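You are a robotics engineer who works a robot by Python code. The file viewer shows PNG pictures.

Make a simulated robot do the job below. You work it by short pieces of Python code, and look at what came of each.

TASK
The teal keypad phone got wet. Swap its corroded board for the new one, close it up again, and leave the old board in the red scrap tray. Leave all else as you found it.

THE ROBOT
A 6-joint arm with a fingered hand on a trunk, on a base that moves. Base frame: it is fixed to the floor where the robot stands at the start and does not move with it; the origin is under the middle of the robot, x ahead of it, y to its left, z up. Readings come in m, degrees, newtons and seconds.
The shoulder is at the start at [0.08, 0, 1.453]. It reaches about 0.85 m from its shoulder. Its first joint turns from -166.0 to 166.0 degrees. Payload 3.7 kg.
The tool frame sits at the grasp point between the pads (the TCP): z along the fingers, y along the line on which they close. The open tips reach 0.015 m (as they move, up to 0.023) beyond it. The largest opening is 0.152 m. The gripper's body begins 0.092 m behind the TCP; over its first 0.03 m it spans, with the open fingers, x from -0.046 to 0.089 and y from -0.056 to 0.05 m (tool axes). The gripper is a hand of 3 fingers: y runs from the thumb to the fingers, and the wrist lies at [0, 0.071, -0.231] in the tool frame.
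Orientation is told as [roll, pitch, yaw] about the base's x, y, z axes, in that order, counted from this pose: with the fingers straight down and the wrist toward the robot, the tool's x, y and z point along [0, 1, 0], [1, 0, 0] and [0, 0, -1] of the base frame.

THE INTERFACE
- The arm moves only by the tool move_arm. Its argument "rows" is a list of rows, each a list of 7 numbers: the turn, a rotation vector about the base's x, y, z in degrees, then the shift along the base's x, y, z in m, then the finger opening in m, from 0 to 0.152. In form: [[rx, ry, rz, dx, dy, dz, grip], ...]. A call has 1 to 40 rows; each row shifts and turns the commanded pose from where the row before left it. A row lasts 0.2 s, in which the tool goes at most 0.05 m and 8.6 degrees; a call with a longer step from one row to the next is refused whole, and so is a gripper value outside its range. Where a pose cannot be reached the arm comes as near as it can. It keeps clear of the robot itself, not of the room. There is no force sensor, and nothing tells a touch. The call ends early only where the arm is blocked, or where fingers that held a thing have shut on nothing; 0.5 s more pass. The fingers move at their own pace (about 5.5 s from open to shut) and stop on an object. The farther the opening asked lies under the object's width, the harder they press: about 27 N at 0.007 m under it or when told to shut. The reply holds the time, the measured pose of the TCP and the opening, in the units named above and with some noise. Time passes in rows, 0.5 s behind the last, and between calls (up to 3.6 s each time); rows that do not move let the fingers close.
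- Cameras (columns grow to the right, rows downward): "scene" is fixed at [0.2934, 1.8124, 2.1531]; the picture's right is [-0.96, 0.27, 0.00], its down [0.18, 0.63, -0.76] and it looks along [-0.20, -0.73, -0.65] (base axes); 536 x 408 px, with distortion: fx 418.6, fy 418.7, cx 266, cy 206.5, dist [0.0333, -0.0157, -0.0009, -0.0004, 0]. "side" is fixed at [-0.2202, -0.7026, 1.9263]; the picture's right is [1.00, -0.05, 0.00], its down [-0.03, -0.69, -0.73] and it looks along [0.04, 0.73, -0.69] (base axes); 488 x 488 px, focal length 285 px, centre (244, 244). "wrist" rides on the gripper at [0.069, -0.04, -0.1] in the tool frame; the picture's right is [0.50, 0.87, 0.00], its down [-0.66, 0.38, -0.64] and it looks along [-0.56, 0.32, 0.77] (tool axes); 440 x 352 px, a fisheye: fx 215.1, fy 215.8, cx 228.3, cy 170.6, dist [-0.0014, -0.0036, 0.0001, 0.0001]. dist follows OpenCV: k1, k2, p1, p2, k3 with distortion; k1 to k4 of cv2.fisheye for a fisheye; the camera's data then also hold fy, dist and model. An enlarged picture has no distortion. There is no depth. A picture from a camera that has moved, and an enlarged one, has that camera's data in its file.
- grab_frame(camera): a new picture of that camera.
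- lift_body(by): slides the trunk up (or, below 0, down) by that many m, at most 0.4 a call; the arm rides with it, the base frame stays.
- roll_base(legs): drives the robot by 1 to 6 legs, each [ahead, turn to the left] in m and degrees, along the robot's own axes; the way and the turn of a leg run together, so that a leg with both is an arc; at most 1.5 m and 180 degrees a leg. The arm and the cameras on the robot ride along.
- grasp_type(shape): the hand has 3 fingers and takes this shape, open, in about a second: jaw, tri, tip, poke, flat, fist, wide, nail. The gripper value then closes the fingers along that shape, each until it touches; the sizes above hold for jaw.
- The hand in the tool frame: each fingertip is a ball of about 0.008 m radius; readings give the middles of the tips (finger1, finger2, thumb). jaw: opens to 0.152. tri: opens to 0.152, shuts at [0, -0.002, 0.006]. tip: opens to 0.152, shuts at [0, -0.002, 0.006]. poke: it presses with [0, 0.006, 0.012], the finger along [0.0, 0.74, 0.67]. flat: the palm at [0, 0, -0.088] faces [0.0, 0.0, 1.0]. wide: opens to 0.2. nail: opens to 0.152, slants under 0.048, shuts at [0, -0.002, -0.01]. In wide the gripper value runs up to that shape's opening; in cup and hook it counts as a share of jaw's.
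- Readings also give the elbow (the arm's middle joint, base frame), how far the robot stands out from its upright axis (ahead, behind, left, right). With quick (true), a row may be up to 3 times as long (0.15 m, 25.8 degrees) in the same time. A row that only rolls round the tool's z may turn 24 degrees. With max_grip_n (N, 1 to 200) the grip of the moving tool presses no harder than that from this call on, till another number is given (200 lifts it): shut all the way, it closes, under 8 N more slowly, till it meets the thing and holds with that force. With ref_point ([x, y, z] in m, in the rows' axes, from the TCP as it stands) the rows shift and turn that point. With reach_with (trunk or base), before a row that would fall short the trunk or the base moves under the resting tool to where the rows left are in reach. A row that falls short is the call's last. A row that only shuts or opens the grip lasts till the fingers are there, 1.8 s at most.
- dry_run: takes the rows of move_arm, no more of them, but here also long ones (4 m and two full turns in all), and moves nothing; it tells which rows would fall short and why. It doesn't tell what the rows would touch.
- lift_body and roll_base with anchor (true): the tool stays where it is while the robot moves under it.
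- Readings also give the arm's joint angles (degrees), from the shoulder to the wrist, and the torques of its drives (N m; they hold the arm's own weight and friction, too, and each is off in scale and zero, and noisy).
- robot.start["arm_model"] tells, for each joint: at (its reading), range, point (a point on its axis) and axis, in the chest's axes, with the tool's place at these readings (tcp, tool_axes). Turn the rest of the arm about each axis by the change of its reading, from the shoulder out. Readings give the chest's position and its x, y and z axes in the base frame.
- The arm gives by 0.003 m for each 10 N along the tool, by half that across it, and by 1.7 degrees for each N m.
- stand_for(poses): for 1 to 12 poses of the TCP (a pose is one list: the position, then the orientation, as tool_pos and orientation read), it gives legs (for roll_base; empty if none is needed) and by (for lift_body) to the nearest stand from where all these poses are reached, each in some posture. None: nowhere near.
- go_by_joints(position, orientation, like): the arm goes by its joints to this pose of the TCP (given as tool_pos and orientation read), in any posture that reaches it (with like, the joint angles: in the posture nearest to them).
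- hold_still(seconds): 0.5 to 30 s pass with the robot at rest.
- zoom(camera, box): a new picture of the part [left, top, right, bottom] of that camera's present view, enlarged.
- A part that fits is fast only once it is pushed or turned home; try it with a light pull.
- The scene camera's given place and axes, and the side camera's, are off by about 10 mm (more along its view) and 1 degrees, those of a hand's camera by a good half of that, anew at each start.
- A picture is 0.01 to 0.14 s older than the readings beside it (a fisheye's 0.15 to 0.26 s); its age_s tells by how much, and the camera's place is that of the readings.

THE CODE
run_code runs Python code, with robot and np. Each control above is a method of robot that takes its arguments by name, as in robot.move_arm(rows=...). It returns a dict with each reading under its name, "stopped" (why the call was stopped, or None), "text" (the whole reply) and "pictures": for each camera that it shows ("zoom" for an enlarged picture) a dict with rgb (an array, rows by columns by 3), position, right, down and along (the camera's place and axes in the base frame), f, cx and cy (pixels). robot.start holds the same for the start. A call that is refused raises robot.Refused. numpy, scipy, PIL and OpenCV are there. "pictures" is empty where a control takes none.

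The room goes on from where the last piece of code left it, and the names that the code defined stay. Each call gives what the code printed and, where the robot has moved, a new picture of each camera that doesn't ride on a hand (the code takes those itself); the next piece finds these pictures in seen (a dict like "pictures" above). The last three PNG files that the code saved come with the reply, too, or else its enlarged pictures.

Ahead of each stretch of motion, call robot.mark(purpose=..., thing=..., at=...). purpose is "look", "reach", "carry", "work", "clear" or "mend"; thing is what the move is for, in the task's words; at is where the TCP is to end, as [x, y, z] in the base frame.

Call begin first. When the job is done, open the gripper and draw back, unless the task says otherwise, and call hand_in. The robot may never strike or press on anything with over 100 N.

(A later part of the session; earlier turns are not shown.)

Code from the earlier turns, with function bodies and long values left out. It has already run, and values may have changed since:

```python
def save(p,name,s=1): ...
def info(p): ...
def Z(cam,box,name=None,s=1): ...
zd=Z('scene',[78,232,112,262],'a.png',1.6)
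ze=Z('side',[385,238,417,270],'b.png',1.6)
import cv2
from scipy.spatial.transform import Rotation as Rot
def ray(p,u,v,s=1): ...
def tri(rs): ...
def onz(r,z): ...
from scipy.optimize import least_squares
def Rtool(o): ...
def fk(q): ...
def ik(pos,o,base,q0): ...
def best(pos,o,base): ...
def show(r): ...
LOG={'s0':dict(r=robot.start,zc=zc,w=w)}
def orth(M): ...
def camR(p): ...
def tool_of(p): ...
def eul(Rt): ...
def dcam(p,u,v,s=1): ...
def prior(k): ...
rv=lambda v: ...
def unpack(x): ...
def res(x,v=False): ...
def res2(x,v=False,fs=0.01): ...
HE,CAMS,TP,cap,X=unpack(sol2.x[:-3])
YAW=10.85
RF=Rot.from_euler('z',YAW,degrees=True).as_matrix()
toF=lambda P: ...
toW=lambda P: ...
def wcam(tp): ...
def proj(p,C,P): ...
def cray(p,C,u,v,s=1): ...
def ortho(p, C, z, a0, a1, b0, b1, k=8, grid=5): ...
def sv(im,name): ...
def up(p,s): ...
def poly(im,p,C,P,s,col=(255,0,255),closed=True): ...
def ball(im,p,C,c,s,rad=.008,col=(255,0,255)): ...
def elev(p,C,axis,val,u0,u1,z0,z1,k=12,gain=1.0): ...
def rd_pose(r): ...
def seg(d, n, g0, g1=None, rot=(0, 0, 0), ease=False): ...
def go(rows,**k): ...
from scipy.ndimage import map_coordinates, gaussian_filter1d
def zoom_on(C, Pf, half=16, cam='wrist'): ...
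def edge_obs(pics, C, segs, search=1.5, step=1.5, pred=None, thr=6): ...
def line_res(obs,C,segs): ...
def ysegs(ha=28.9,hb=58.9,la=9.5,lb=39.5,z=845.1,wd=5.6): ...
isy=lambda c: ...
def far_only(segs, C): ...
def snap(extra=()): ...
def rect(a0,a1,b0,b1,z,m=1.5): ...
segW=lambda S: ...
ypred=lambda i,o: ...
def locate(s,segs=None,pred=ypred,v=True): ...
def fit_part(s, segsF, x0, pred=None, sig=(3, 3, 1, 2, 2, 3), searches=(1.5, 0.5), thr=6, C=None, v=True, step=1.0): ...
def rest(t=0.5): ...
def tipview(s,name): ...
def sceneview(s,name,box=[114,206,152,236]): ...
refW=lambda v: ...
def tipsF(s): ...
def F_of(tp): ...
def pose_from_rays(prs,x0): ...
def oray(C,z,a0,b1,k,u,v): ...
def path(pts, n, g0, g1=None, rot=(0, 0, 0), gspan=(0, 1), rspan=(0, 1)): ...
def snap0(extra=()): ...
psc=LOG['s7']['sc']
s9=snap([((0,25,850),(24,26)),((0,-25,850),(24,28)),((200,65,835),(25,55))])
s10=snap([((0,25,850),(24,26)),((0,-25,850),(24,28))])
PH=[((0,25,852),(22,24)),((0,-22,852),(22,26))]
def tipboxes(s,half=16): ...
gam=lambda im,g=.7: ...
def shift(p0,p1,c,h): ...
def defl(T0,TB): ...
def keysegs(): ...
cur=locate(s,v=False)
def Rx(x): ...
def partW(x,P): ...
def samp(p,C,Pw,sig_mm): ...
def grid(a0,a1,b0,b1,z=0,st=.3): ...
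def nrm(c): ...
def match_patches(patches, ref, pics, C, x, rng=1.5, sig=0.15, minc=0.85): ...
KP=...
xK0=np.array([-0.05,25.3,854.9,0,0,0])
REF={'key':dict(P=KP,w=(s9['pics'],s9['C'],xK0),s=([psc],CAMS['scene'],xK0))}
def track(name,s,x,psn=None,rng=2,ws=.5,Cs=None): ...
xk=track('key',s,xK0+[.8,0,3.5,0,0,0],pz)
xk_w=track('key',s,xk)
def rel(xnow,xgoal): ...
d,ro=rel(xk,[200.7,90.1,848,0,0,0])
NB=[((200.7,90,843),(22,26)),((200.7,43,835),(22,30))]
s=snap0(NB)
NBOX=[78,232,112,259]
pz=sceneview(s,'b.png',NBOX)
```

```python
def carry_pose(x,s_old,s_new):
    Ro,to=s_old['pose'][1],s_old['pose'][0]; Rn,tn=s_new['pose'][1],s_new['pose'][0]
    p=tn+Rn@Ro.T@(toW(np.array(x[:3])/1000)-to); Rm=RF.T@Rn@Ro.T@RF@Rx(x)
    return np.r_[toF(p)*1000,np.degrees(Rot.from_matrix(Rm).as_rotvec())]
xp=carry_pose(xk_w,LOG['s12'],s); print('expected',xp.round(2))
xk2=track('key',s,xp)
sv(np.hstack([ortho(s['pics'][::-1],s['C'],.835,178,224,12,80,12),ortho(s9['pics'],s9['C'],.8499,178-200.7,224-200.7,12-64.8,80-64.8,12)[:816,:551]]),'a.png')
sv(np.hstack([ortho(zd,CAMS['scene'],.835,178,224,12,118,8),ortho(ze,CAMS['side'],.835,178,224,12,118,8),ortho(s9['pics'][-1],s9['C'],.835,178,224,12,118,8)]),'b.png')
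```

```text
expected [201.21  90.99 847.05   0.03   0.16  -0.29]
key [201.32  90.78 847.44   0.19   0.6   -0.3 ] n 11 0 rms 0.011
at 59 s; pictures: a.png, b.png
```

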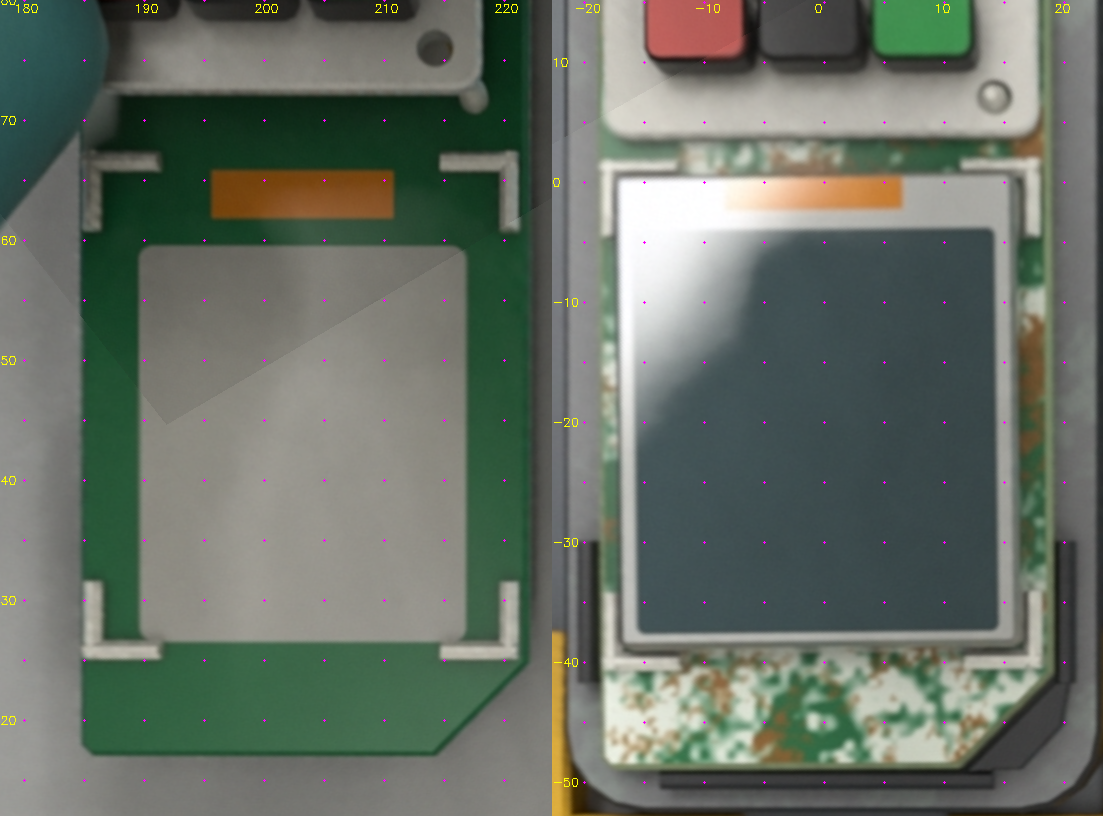

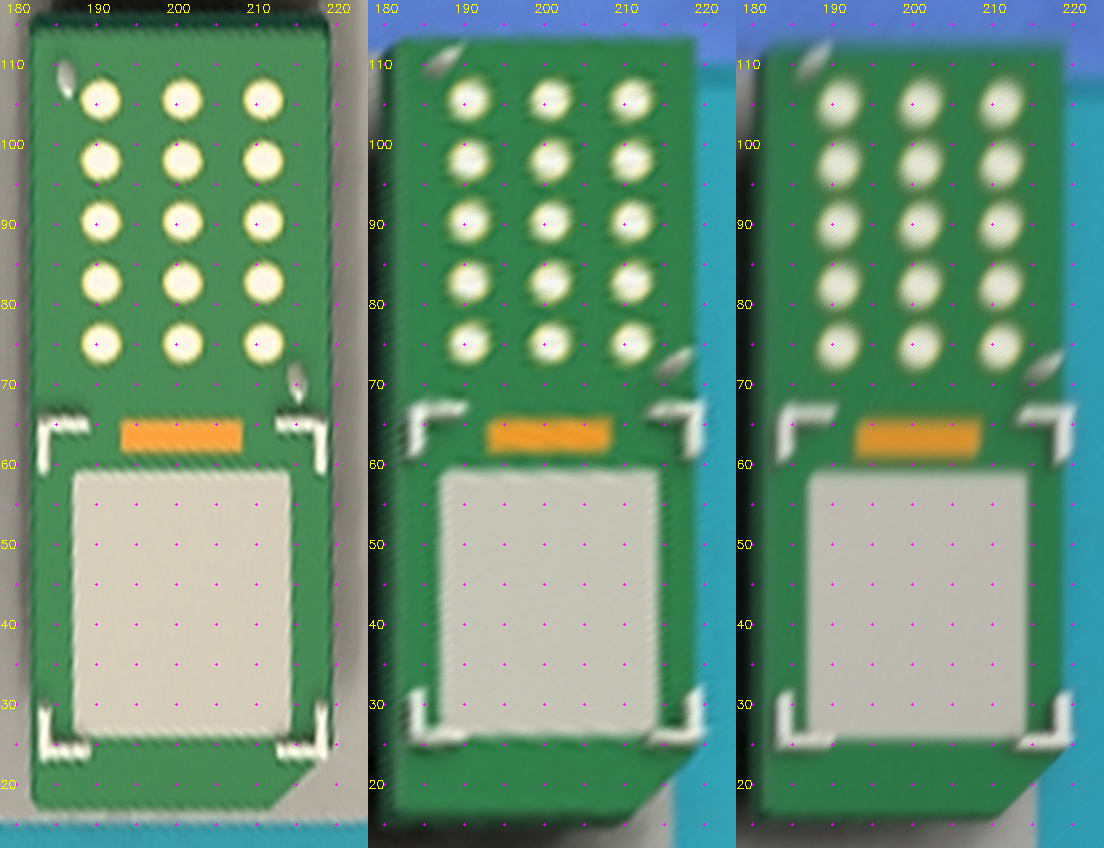

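```python
BRD=rect(-13.62,13.62,-38.9,-6.0,0,2)+rect(-7.6,7.6,-3.7,0.3,0,.8)
BRD[0]=[np.array([-10,-38.9,0]),np.array([10,-38.9,0])]
xB=np.array([200.65,65.2,835,0,0,0.])
for p,c in((zd,'scene'),(ze,'side')):
    fit_part(dict(pics=[p],C=CAMS[c]),BRD,xB,sig=(3,3,.001,.001,.001,1),searches=(1.2,.8),thr=3)
def locate2(s,segs,pred=None,v=True,sig=2.5,searches=(3.5,1,.5),thr=6,x0=None):
    pr=s['prior']; x=np.zeros(6) if x0 is None else np.r_[RF@np.array(x0,float),0,0,0]; xi=x.copy(); mk=lambda x:(pr[0]+x[:3]/1000,rv(np.radians(x[3:]))@pr[1])
    for search in searches:
        ob=edge_obs(s['pics'],wcam(mk(x)),segs,search=search,pred=pred,step=1.0,thr=thr)
        x=least_squares(lambda x:np.r_[line_res(ob,wcam(mk(x)),segs)/.15,(x[:3]-xi[:3])/sig,x[3:5]/.07,x[5]/.15],x,loss='soft_l1').x
    s['pose']=mk(x); s['C']=wcam(s['pose']); e=line_res(ob,s['C'],segs); si=np.array([o[0] for o in ob])
    if v: print('located',F_of(s['pose']).round(2),'prior',F_of(pr).round(2),'n',len(ob),{int(j):round(float(np.median(e[si==j])),2) for j in set(si)})
    return F_of(s['pose'])
notgreen=lambda i,o:(i[0]>.85*i[1]) and (o[0]<.8*o[1])
bsegs=lambda x,M=BRD:[[partW(x,p) for p in sg] for sg in M]
cur=locate2(s,bsegs(xB),notgreen,x0=[-2.5,-.3,0],searches=(1.2,.5))
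xk=track('key',s,carry_pose(xk_w,LOG['s12'],s),s['sc']); track('key',s,xk)
def part_view(pics,C,x,a0,a1,b0,b1,z,k=40):
    A,B=np.meshgrid(a0+(np.arange(int((a1-a0)*k))+.5)/k,b1-(np.arange(int((b1-b0)*k))+.5)/k)
    Pw=partW(x,np.stack([A,B,np.full_like(A,z)],-1)); im=None
    for p in sorted(pics,key=lambda p:p['f']):
        uv=proj(p,C,Pw).astype(np.float32); i2=cv2.remap(p['rgb'],uv[...,0],uv[...,1],cv2.INTER_CUBIC)
        m=(uv[...,0]>1)&(uv[...,1]>1)&(uv[...,0]<p['rgb'].shape[1]-2)&(uv[...,1]<p['rgb'].shape[0]-2)
        if im is None: im=i2
        else: im[m]=i2[m]
    im=gam(im,.75); st=1 if k>=25 else (2 if k>=12 else 5)
    for a in range(int(np.ceil(a0/st))*st,int(a1)+1,st):
        for b in range(int(np.ceil(b0/st))*st,int(b1)+1,st): cv2.circle(im,(int((a-a0)*k),int((b1-b)*k)),1,(255,0,255),-1)
        if a%(2*st)==0: cv2.putText(im,str(a),(int((a-a0)*k)-8,12),0,.4,(255,255,0),1)
    for b in range(int(np.ceil(b0/st/2))*st*2,int(b1)+1,2*st): cv2.putText(im,str(b),(0,int((b1-b)*k)+4),0,.4,(255,255,0),1)
    return im
sv(np.vstack([np.hstack([part_view(s['pics'],s['C'],xk,10,20,-24,-14,-3.8),part_view(s['pics'],s['C'],xB,10,20,0,10,0),part_view([s['sc']],CAMS['scene'],xB,-20,-10,39,49,0)]),
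 np.hstack([part_view(s9['pics'],s9['C'],xK0,10,20,-24,-14,-3.8),part_view(s9['pics'],s9['C'],xK0,-20,-10,14,24,-3.8),part_view([psc],CAMS['scene'],xK0,-20,-10,14,24,-3.8)])]),'a.png')
```

```text
part [200.69  65.08 835.    -0.    -0.     0.13] n 133 {0: (-0.24, 20), 1: (0.0, 29), 2: (-0.04, 23), 3: (-0.01, 29), 4: (0.08, 14), 5: (0.01, 2), 6: (-0.05, 14), 7: (0.05, 2)}
part [200.64  65.17 835.     0.    -0.    -0.  ] n 133 {0: (-0.25, 20), 1: (-0.04, 29), 2: (-0.09, 23), 3: (-0.04, 29), 4: (0.02, 14), 5: (-0.06, 2), 6: (-0.07, 14), 7: (-0.07, 2)}
located [193.33  89.88 841.07  -0.36  -2.05   0.46] prior [195.98  90.08 841.38  -0.34  -2.07   0.47] n 133 {0: -0.02, 1: 0.02, 2: -0.02, 3: 0.04, 4: -0.01, 5: 0.03, 6: -0.01, 7: -0.01}
key [198.81  90.2  847.73  -0.31   0.56  -0.29] n 11 12 rms 0.048
key [198.67  90.58 847.14   0.17   0.61  -0.31] n 11 0 rms 0.011
at 59 s; pictures: a.png
```

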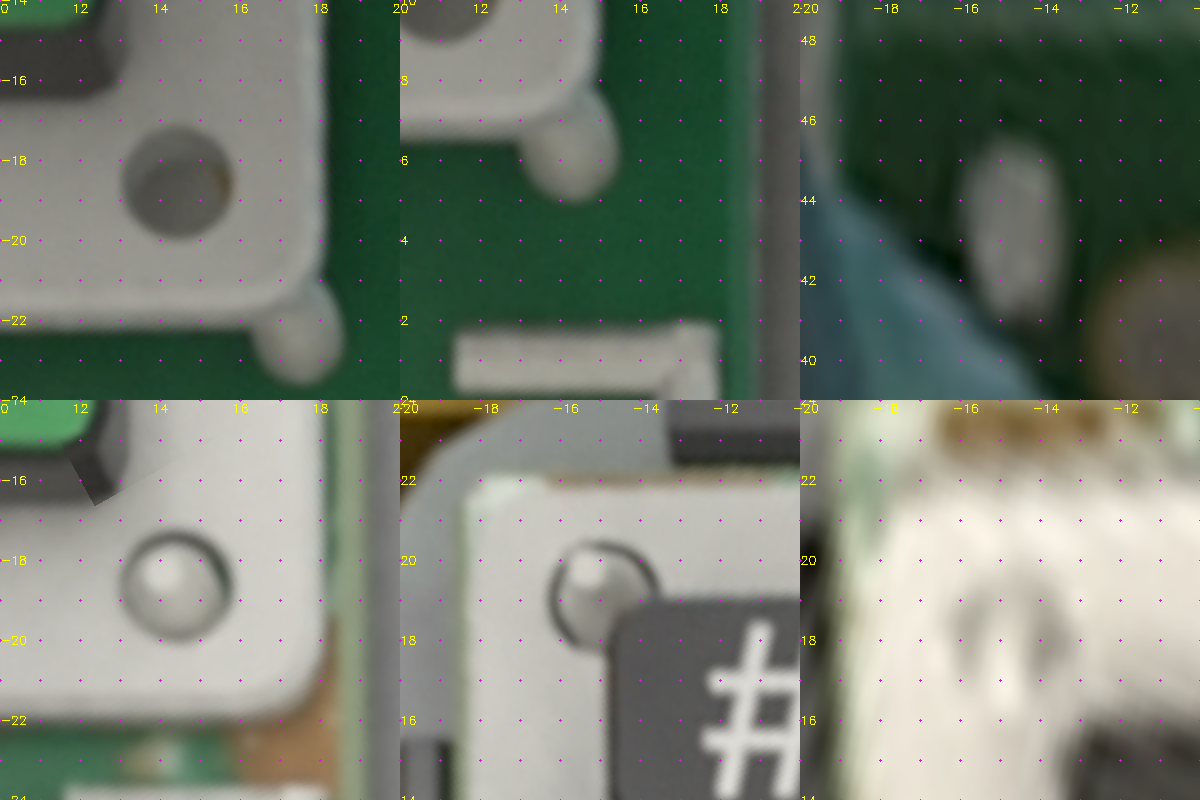

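```python
KG=np.array([200.5,90.25,839.8,0,0,0.05])
xk=np.array([198.75,90.35,847.5,0,0.5,-0.3])
def meas_key(tag=None):
    global s,cur,xk
    so=s; s=snap0(NB); s['sc']=Z('scene',NBOX)
    cur=locate2(s,bsegs(xB),notgreen,x0=[-2.3,-.2,-.2],searches=(2.2,1,.5))
    xk=track('key',s,carry_pose(xk,so,s),s['sc']); xw=track('key',s,xk); print('to goal',(KG-xk).round(2))
d,ro=rel(xk,KG+[0,0,3.5,0,0,0])
r=go(seg(d,3,0.015,rot=ro,ease=True)+seg([0,0,0],1,0.015),ref_point=refW(xk[:3]-cur[:3]))
meas_key(); save(s['pics'][0],'a.png',2); save(s['sc'],'b.png',2)
```

```text
stopped: None | t 60.1 | F pose [197.43  90.37 837.2   -0.05  -2.7    1.05] | grip 0.0326 chest z 1.3547
  tips [[21.5, 12.3, -10.5], [-20.8, 11.9, -11.0], [0.3, -24.2, -10.2]] r [24.8 24.  24.2]
  q [-40.8, 34.9, 0.0, 56.3, -28.6, -58.1, -135.5] tau [0.47, 13.29, 1.15, 5.25, -0.52, 0.56, -0.04]
located [195.26  89.76 837.11  -0.11  -2.69   1.  ] prior [197.25  89.9  837.15  -0.09  -2.71   1.  ] n 133 {0: -0.03, 1: 0.03, 2: -0.02, 3: 0.04, 4: -0.01, 5: 0.03, 6: -0.01, 7: 0.01}
key [200.7   90.06 843.9   -0.22  -0.15   0.24] n 12 12 rms 0.049
key [200.5   90.58 843.1    0.35  -0.01   0.24] n 12 0 rms 0.011
to goal [-0.2   0.19 -4.1   0.22  0.15 -0.19]
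at 60 s; pictures: scene, side, a.png, b.png
```

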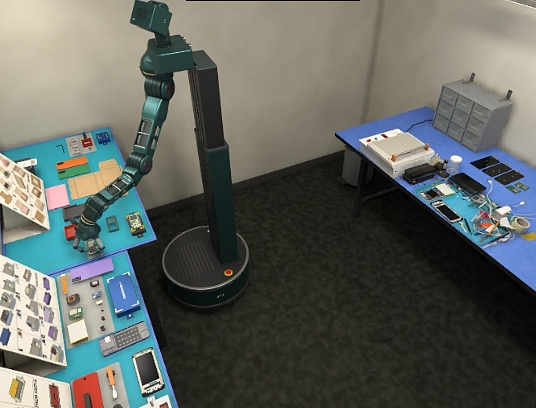

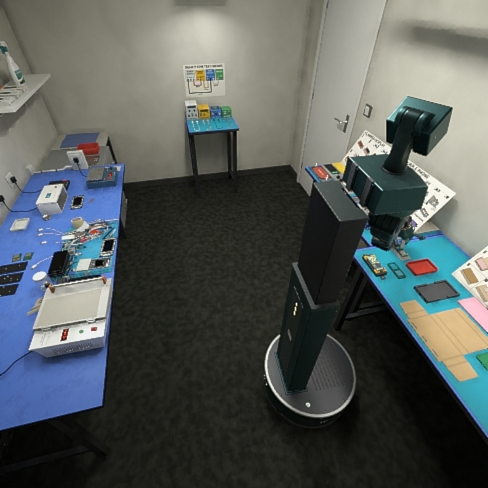

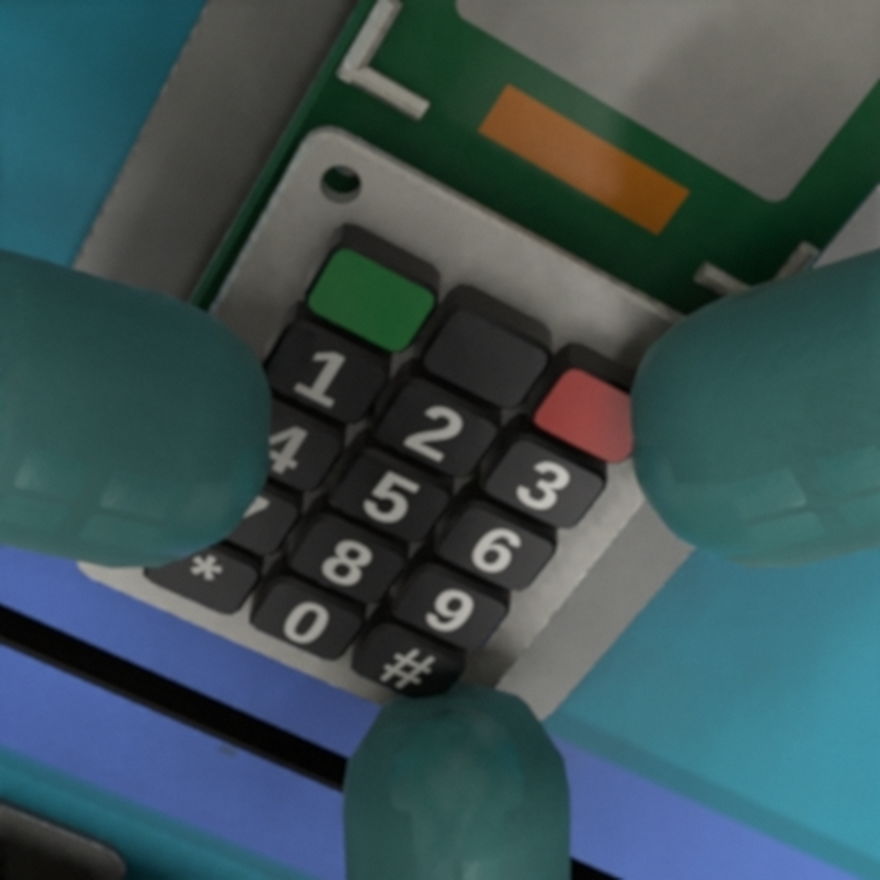

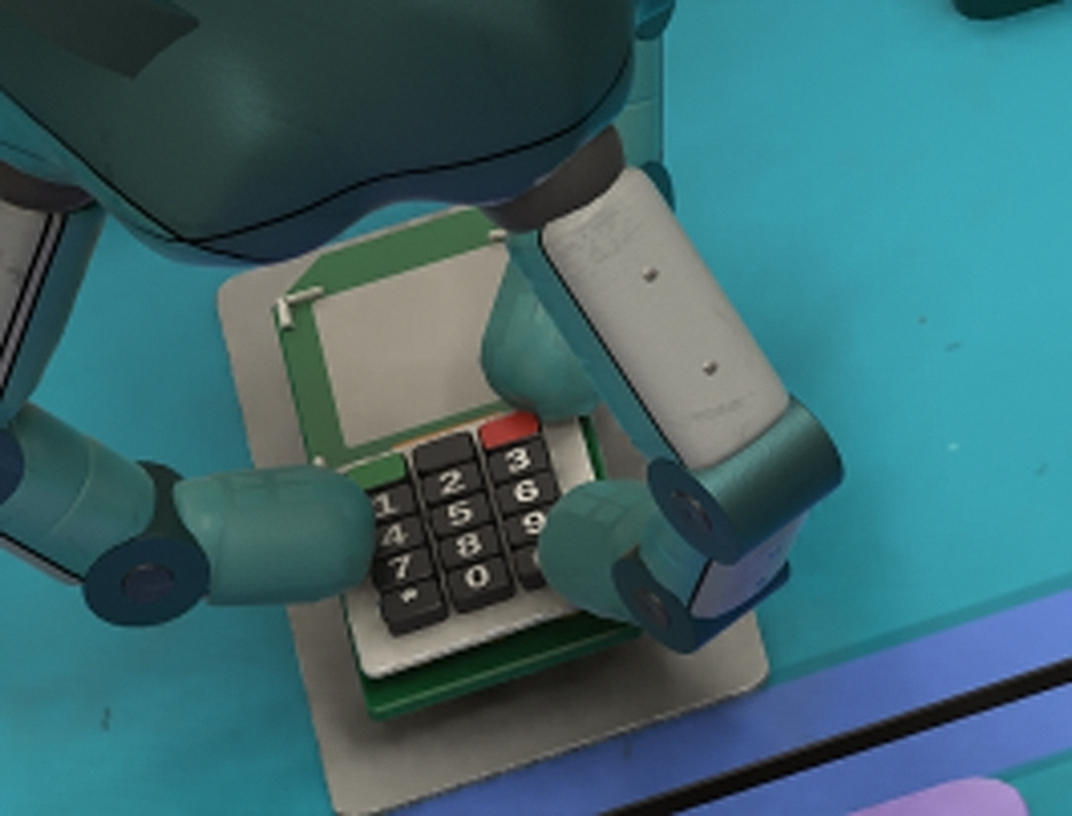

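```python
r=go(seg([-.15,.05,-2.4],3,0.015)+seg([0,0,0],1,0.015))
meas_key(); save(s['pics'][0],'a.png',2); save(s['sc'],'b.png',2)
```

```text
stopped: None | t 61.4 | F pose [198.11  89.12 835.1   -0.06  -2.7    0.95] | grip 0.0326 chest z 1.3547
  tips [[21.5, 12.3, -10.5], [-20.8, 11.9, -11.0], [0.3, -24.2, -10.2]] r [24.8 24.  24.2]
  q [-40.8, 35.0, 0.0, 55.8, -28.8, -57.7, -135.2] tau [0.22, 13.59, 1.15, 4.95, -0.55, 0.55, -0.02]
located [195.07  89.6  835.1   -0.08  -2.65   1.01] prior [197.95  88.89 835.41  -0.06  -2.68   0.95] n 133 {0: -0.04, 1: 0.03, 2: -0.03, 3: 0.03, 4: -0.01, 5: 0.02, 6: 0.01, 7: 0.03}
key [200.55  89.89 841.89  -0.23  -0.16   0.22] n 12 12 rms 0.049
key [200.34  90.44 841.05   0.36   0.02   0.23] n 12 0 rms 0.01
to goal [-0.05  0.36 -2.09  0.23  0.16 -0.17]
at 61 s; pictures: scene, side, a.png, b.png
```

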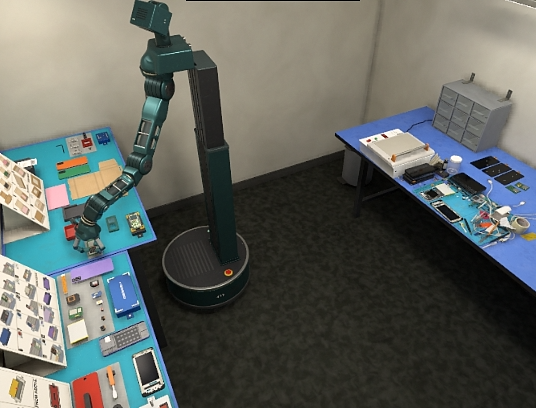

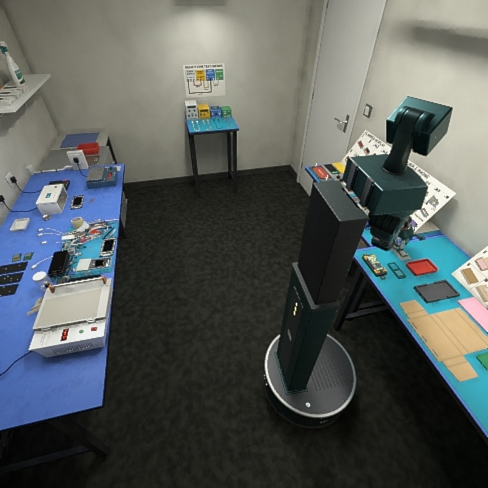

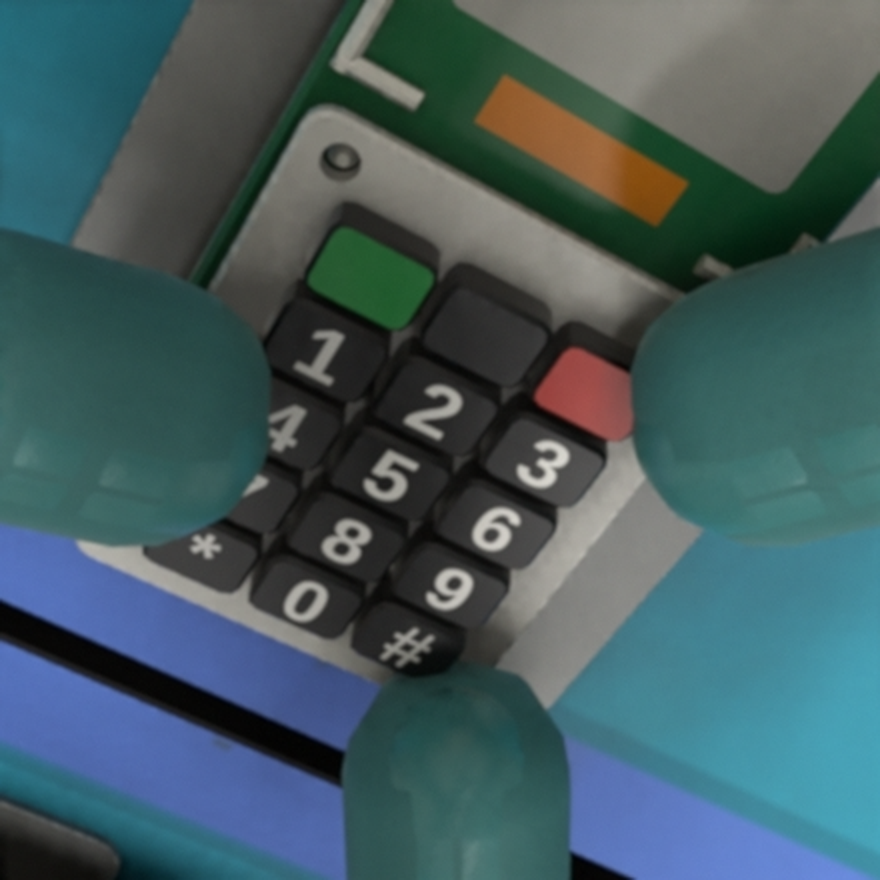

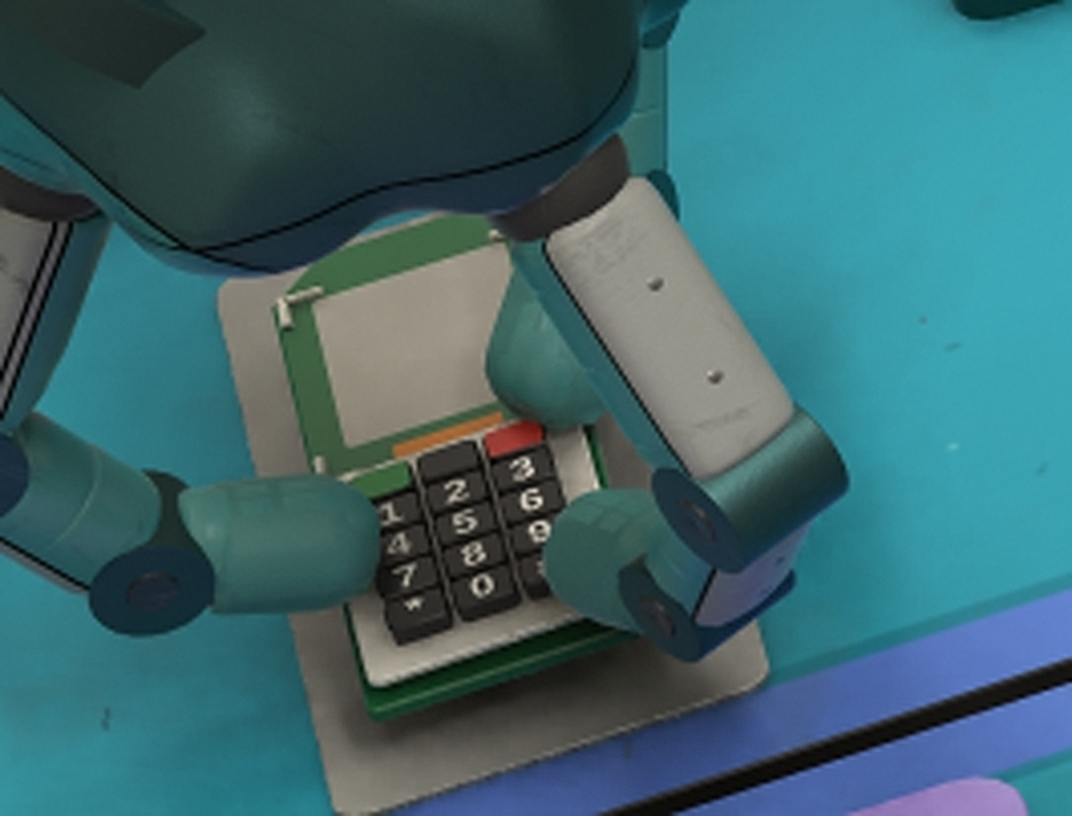

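```python
robot.mark(purpose='work',thing='keypad of the teal phone',at=toW([.195,.0897,.8327]).tolist())
r=go(seg([0,.15,-2.8],3,0.015)+seg([0,0,0],1,0.015))
meas_key(); save(s['pics'][0],'a.png',2); save(s['sc'],'b.png',2)
```

```text
stopped: None | t 62.7 | F pose [197.35  89.97 833.5   -0.05  -2.8    0.95] | grip 0.0331 chest z 1.3547
  tips [[21.5, 12.3, -10.5], [-20.8, 11.9, -11.0], [0.3, -24.2, -10.2]] r [24.8 24.  24.2]
  q [-40.8, 35.1, 0.0, 54.9, -29.0, -57.1, -134.7] tau [0.22, 12.36, 1.07, 4.61, -0.43, 0.45, -0.02]
located [195.16  90.   832.56  -0.09  -2.8    0.91] prior [197.41  90.02 833.24  -0.08  -2.8    0.98] n 133 {0: -0.01, 1: 0.0, 2: -0.04, 3: 0.01, 4: -0.02, 5: 0.02, 6: 0.03, 7: -0.01}
key [200.6   90.18 839.8   -0.88  -0.02   0.13] n 12 12 rms 0.035
key [200.36  90.76 838.91  -0.27   0.09   0.11] n 12 0 rms 0.011
to goal [-0.1   0.07  0.    0.88  0.02 -0.08]
at 63 s; pictures: scene, side, a.png, b.png
```

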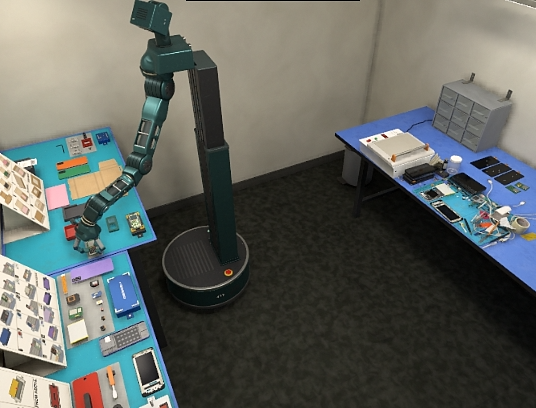

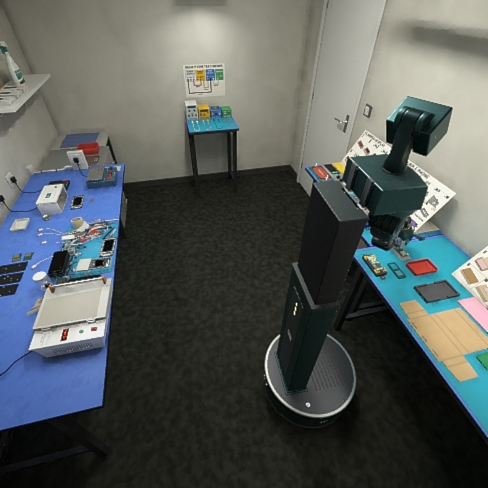

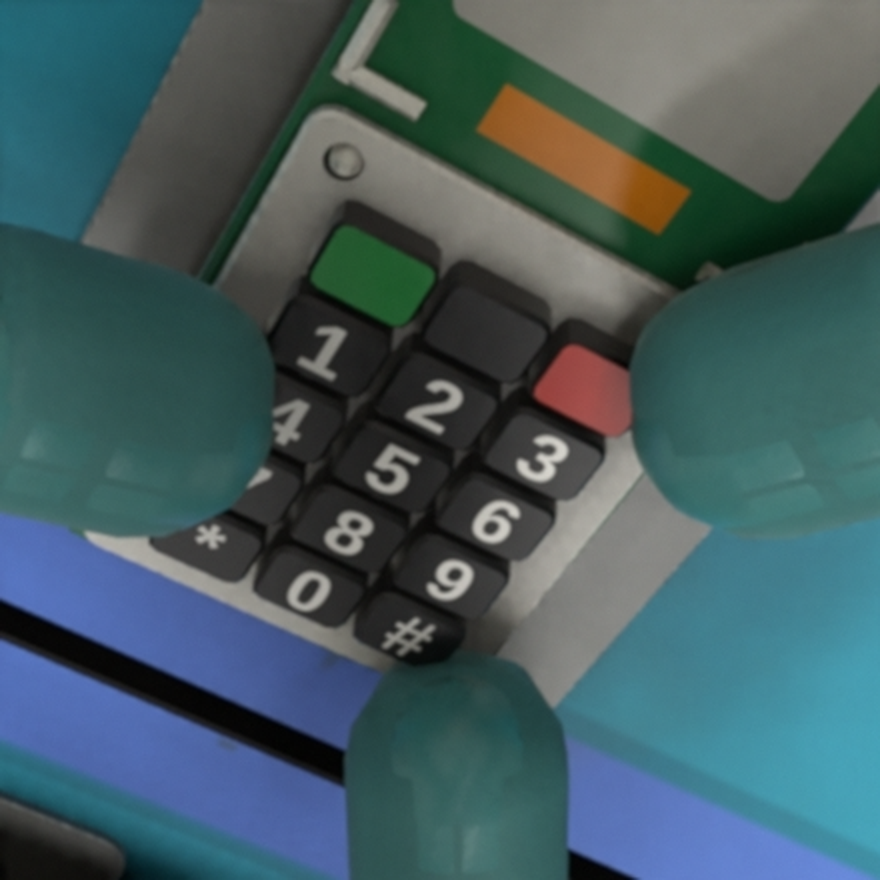

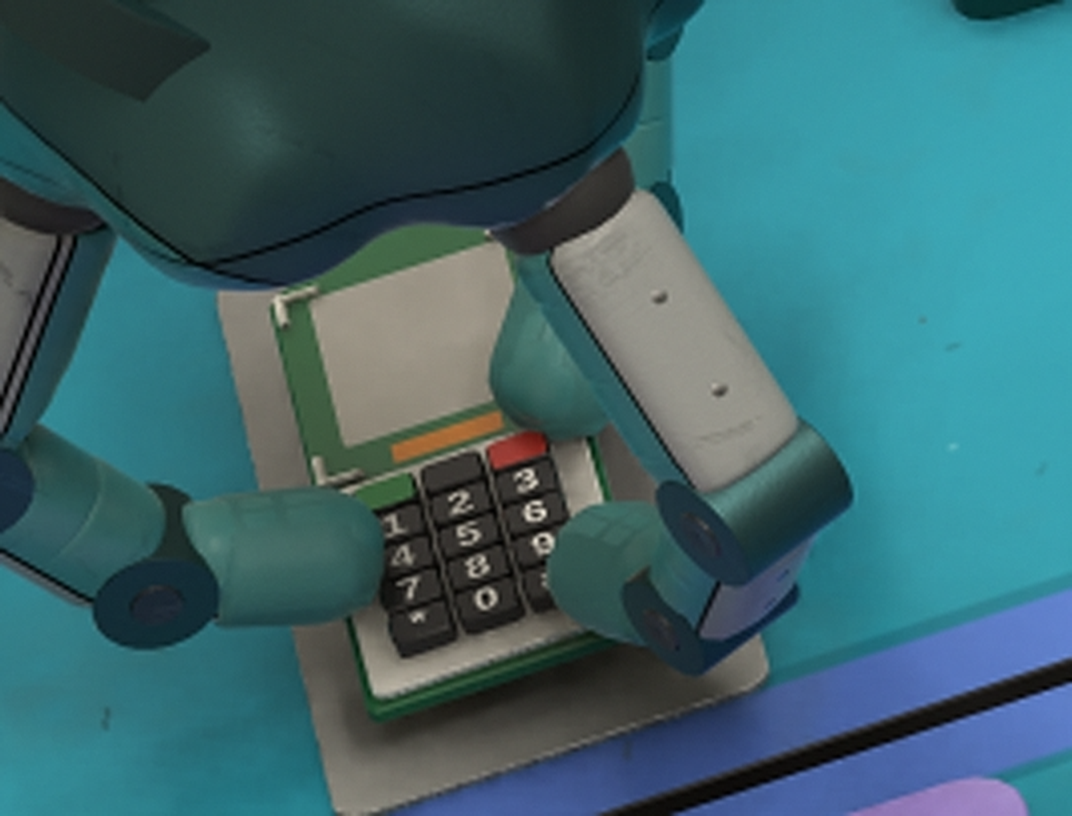

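```python
robot.mark(purpose='clear',thing='keypad of the teal phone',at=toW([.195,.0897,.845]).tolist())
r=go(seg([0,0,.4],1,0.015)+seg([0,0,0],1,0.040)+seg([0,0,13],4,0.040,0.046,ease=True))
so=s; s=snap0(NB); s['sc']=Z('scene',NBOX); LOG['s14']=s
xB=fit_part(dict(pics=[s['sc']],C=CAMS['scene']),BRD[1:],xB,sig=(3,3,.001,.001,.001,1),searches=(1.,.8),thr=3,pred=notgreen)
cur=locate2(s,bsegs(xB),notgreen,x0=[-2.3,-.2,-.2],searches=(2.2,1,.5)); xk=track('key',s,xk)
save(s['pics'][0],'a.png',2); save(s['sc'],'b.png',2)
base=(0.2162,0.014,7.67,1.3547)
for p,y in (([0,-33,846],30),([0,-33,870],30),([200.7,32,831],30),([200.7,32,860],30),([100,0,868],30),([0,-14,845],30)):
    print(p,ik(toW(np.array(p)/1000),[0,0,YAW+180+y],base,r['joint angles'])[0].round(0))
```

```text
stopped: None | t 64.8 | F pose [196.89  89.15 846.4   -0.06  -2.7    0.95] | grip 0.0471 chest z 1.3547
  tips [[26.3, 15.6, -10.1], [-26.8, 15.5, -10.6], [0.6, -30.2, -9.7]] r [30.6 31.  30.2]
  q [-40.8, 34.7, 0.0, 58.4, -28.0, -59.9, -136.5] tau [0.42, 14.13, 1.27, 4.86, -0.5, 0.5, -0.09]
part [200.72  65.15 835.    -0.    -0.     0.79] n 72 {0: (-0.01, 29), 1: (-0.0, 23), 2: (-0.06, 10), 3: (0.02, 6), 4: (0.01, 2), 6: (0.02, 2)}
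located [194.57  89.75 843.76  -0.09  -2.67   1.11] prior [196.44  89.51 846.22  -0.09  -2.69   0.98] n 133 {0: -0.03, 1: 0.03, 2: -0.04, 3: 0.03, 4: 0.0, 5: 0.02, 6: 0.01, 7: 0.05}
key [200.15  90.47 839.01   0.06  -0.16   0.74] n 14 0 rms 0.009
[0, -33, 846] [ -39.   -7.    0.  118.   -7.  -72. -172.]
[0, -33, 870] [ -40.   -6.    0.  123.   -7.  -77. -172.]
[200.7, 32, 831] [ -33.   29.    0.   66.   -8.  -55. -172.]
[200.7, 32, 860] [ -33.   29.    0.   72.   -7.  -61. -172.]
[100, 0, 868] [ -36.   11.    0.  102.   -7.  -73. -172.]
[0, -14, 845] [ -41.   -5.    0.  116.   -6.  -72. -172.]
at 65 s; pictures: scene, side, a.png, b.png
```

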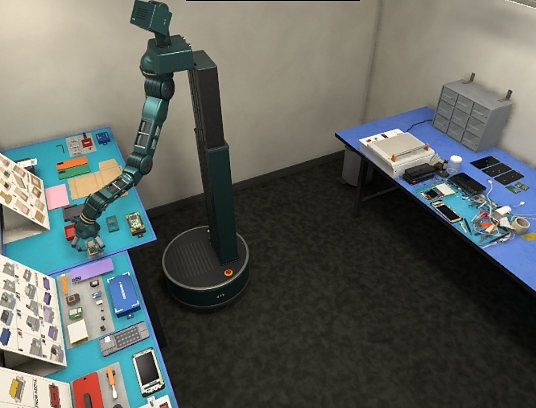

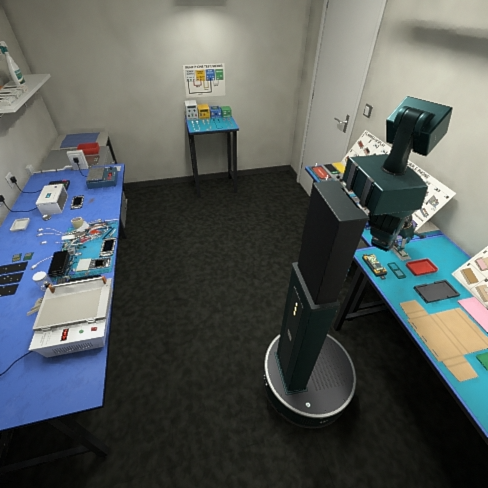

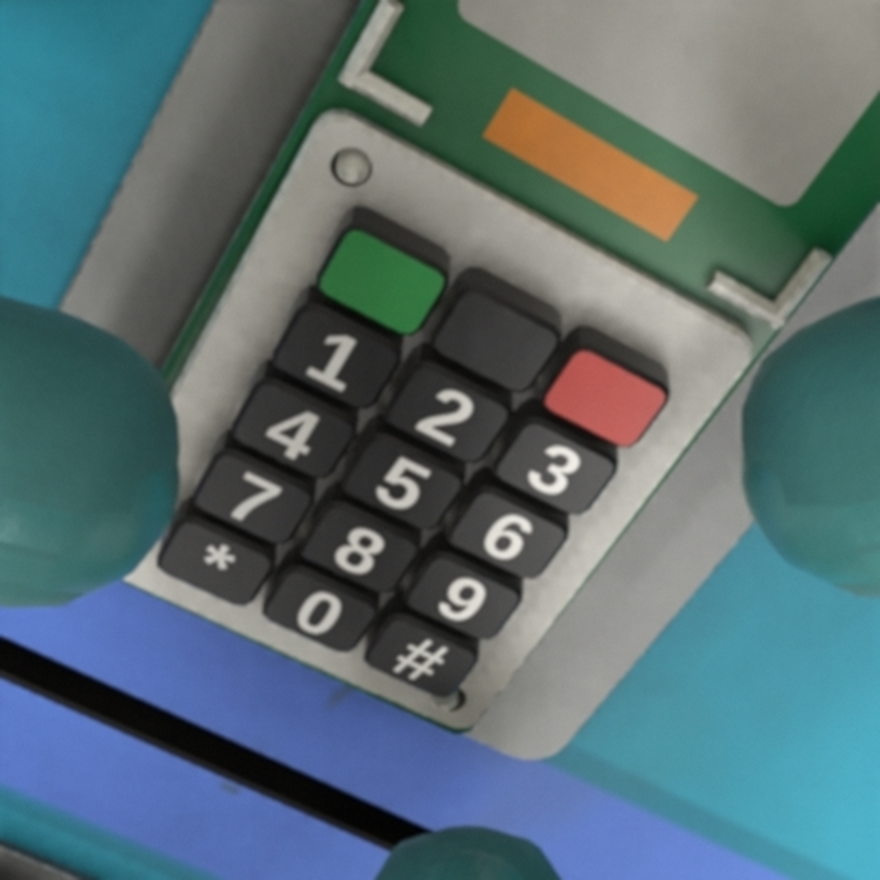

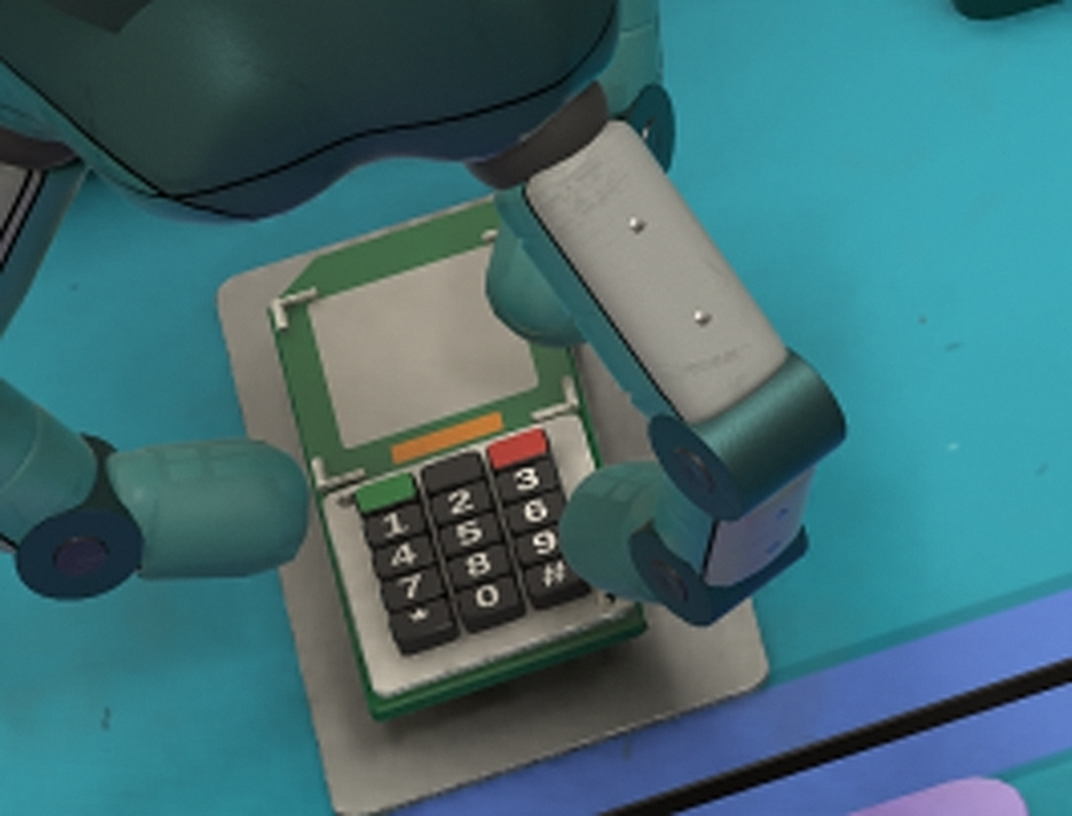

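```python
def oriF(rx,ry,rz):
    Rw=RF@Rot.from_euler('zyx',[rz,ry,rx],degrees=True).as_matrix()@Rtool([0,0,180]); return eul(Rw)
for cz in (1.3547,1.39,1.42):
  for rx,y in ((0,-90),(-6,-90),(12,-30)):
    print(cz,rx,y)
    for p in ([0,-33,846],[0,-33,862],[200.7,32,831],[200.7,32,855],[0,-14,845],[0,-14,870]):
        q,e,m=ik(toW(np.array(p)/1000),oriF(rx,0,y),(0.2162,0.014,7.67,cz),[-50,20,0,80,-40,-90,-90]); print('   ',p,q.round(0),round(e,1),round(m))
```

```text
1.3547 0 -90
    [0, -33, 846] [ -43.    5.    0.  100.  -35. -115.  -68.] 53.4 0
    [0, -33, 862] [ -42.    4.    0.  104.  -36. -115.  -70.] 62.0 0
    [200.7, 32, 831] [-36.  56.   0.  13. -32. -90. -51.] 19.5 11
    [200.7, 32, 855] [-37.  58.   0.  13. -33. -93. -52.] 12.3 11
    [0, -14, 845] [ -45.    7.    0.   97.  -34. -115.  -65.] 55.7 0
    [0, -14, 870] [ -44.    5.    0.  103.  -35. -115.  -68.] 69.4 0
1.3547 -6 -90
    [0, -33, 846] [ -45.    7.    0.   96.  -40. -115.  -68.] 62.5 0
    [0, -33, 862] [ -45.    6.    0.  100.  -41. -115.  -70.] 70.9 0
    [200.7, 32, 831] [-38.  56.   0.  13. -36. -92. -49.] 29.7 11
    [200.7, 32, 855] [-38.  58.   0.  13. -36. -95. -50.] 22.5 11
    [0, -14, 845] [ -47.   10.    0.   91.  -39. -115.  -65.] 64.9 0
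    [0, -14, 870] [ -47.    7.    0.   99.  -40. -115.  -69.] 78.4 0
1.3547 12 -30
    [0, -33, 846] [ -41.   -4.    0.  117.  -28.  -89. -114.] 0.0 26
    [0, -33, 862] [ -41.   -3.    0.  119.  -28.  -93. -116.] 0.0 22
    [200.7, 32, 831] [ -32.   31.    0.   63.  -26.  -69. -113.] 0.0 46
    [200.7, 32, 855] [ -32.   31.    0.   69.  -25.  -74. -116.] 0.0 41
    [0, -14, 845] [ -44.   -2.    0.  114.  -29.  -91. -111.] 0.0 24
    [0, -14, 870] [ -44.   -1.    0.  119.  -29.  -95. -114.] 0.0 20
1.39 0 -90
    [0, -33, 846] [ -44.    8.    0.   91.  -34. -115.  -63.] 33.2 0
    [0, -33, 862] [ -43.    6.    0.   95.  -34. -115.  -65.] 42.6 0
    [200.7, 32, 831] [-36.  53.   0.  13. -32. -85. -48.] 31.2 11
    [200.7, 32, 855] [-36.  55.   0.  13. -32. -88. -50.] 23.1 11
    [0, -14, 845] [ -46.   10.    0.   87.  -32. -115.  -60.] 34.8 0
    [0, -14, 870] [ -45.    8.    0.   94.  -33. -115.  -64.] 49.8 0
1.39 -6 -90
    [0, -33, 846] [ -46.   10.    0.   85.  -38. -115.  -62.] 42.4 0
    [0, -33, 862] [ -45.    9.    0.   90.  -39. -115.  -65.] 51.8 0
    [200.7, 32, 831] [-38.  53.   0.  13. -36. -87. -46.] 41.4 11
    [200.7, 32, 855] [-38.  55.   0.  13. -36. -91. -48.] 33.3 11
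    [0, -14, 845] [ -48.   14.    0.   80.  -36. -115.  -59.] 43.7 0
    [0, -14, 870] [ -47.   11.    0.   88.  -38. -115.  -64.] 59.0 0
1.39 12 -30
    [0, -33, 846] [ -41.   -5.    0.  110.  -28.  -83. -110.] 0.0 32
    [0, -33, 862] [ -41.   -5.    0.  113.  -28.  -86. -112.] 0.0 29
    [200.7, 32, 831] [ -32.   32.    0.   53.  -27.  -62. -109.] 0.0 51
    [200.7, 32, 855] [ -32.   31.    0.   60.  -26.  -67. -112.] 0.0 48
    [0, -14, 845] [ -44.   -3.    0.  108.  -29.  -84. -108.] 0.0 31
    [0, -14, 870] [ -44.   -3.    0.  112.  -29.  -89. -110.] 0.0 26
1.42 0 -90
    [0, -33, 846] [ -45.   10.    0.   83.  -32. -115.  -58.] 14.5 0
    [0, -33, 862] [ -44.    9.    0.   87.  -33. -115.  -61.] 24.7 0
    [200.7, 32, 831] [-36.  50.   0.  13. -33. -80. -46.] 42.4 11
    [200.7, 32, 855] [-36.  52.   0.  13. -32. -84. -48.] 33.4 11
    [0, -14, 845] [ -47.   13.    0.   79.  -31. -115.  -55.] 15.2 0
    [0, -14, 870] [ -46.   11.    0.   85.  -32. -115.  -59.] 31.6 0
1.42 -6 -90
    [0, -33, 846] [ -47.   13.    0.   75.  -36. -115.  -57.] 23.2 0
    [0, -33, 862] [ -46.   12.    0.   80.  -37. -115.  -60.] 33.7 0
    [200.7, 32, 831] [-38.  50.   0.  13. -36. -83. -45.] 52.5 11
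    [200.7, 32, 855] [-38.  52.   0.  13. -36. -86. -46.] 43.5 11
    [0, -14, 845] [ -49.   17.    0.   70.  -35. -115.  -54.] 23.1 0
    [0, -14, 870] [ -48.   14.    0.   78.  -36. -115.  -58.] 40.5 0
1.42 12 -30
    [0, -33, 846] [ -41.   -6.    0.  104.  -28.  -77. -107.] 0.0 38
    [0, -33, 862] [ -41.   -6.    0.  107.  -28.  -80. -109.] 0.0 35
    [200.7, 32, 831] [ -32.   35.    0.   42.  -30.  -54. -104.] 0.0 40
    [200.7, 32, 855] [ -32.   32.    0.   51.  -28.  -60. -108.] 0.0 49
    [0, -14, 845] [ -44.   -4.    0.  101.  -29.  -78. -104.] 0.0 37
    [0, -14, 870] [ -44.   -3.    0.  107.  -29.  -83. -107.] 0.0 32
at 65 s; pictures: none, as the robot has not moved
```

```python
def Rgrip(tilt,yaw=-30,turn=0): return Rot.from_euler('z',turn,degrees=True).as_matrix()@Rot.from_euler('x',tilt,degrees=True).as_matrix()@Rot.from_euler('z',yaw,degrees=True).as_matrix()
ori=lambda Rg:eul(RF@Rg@Rtool([0,0,180]))
for tilt in (10,14):
  for turn in (-90,-80):
    for p in ([215,-70,826],[215,-70,855],[235,-70,826],[235,-70,855]):
        q,e,m=ik(toW(np.array(p)/1000),ori(Rgrip(tilt,-30,turn)),(0.2162,0.014,7.67,1.3547),[-30,30,0,60,-40,-90,-70]); print(tilt,turn,p,q.round(0),round(e,1),round(m))
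p=Z('scene',[120,208,152,234],'a.png',2); LOG['s14']['ph']=p
```

```text
10 -90 [215, -70, 826] [ -26.   46.    0.   33.  -27. -103.  -35.] 0.0 12
10 -90 [215, -70, 855] [ -26.   43.    0.   45.  -28. -111.  -39.] 0.0 4
10 -90 [235, -70, 826] [-25.  55.   0.  13. -27. -92. -31.] 5.2 11
10 -90 [235, -70, 855] [ -25.   51.    0.   29.  -28. -104.  -36.] 0.0 11
10 -80 [215, -70, 826] [ -26.   42.    0.   41.  -31. -102.  -46.] 0.0 13
10 -80 [215, -70, 855] [ -26.   40.    0.   51.  -32. -109.  -50.] 0.0 6
10 -80 [235, -70, 826] [-25.  51.   0.  22. -30. -93. -41.] 0.0 20
10 -80 [235, -70, 855] [ -25.   46.    0.   39.  -31. -103.  -47.] 0.0 12
14 -90 [215, -70, 826] [ -26.   41.    0.   44.  -29. -105.  -35.] 0.0 10
14 -90 [215, -70, 855] [ -26.   39.    0.   53.  -30. -112.  -39.] 0.0 3
14 -90 [235, -70, 826] [-26.  48.   0.  28. -28. -97. -32.] 0.0 18
14 -90 [235, -70, 855] [ -26.   45.    0.   42.  -29. -107.  -37.] 0.0 8
14 -80 [215, -70, 826] [ -26.   37.    0.   50.  -32. -103.  -45.] 0.0 12
14 -80 [215, -70, 855] [ -26.   36.    0.   58.  -33. -109.  -49.] 0.0 6
14 -80 [235, -70, 826] [-26.  43.   0.  39. -31. -97. -43.] 0.0 18
14 -80 [235, -70, 855] [ -26.   41.    0.   49.  -32. -104.  -48.] 0.0 11
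at 65 s; pictures: a.png
```

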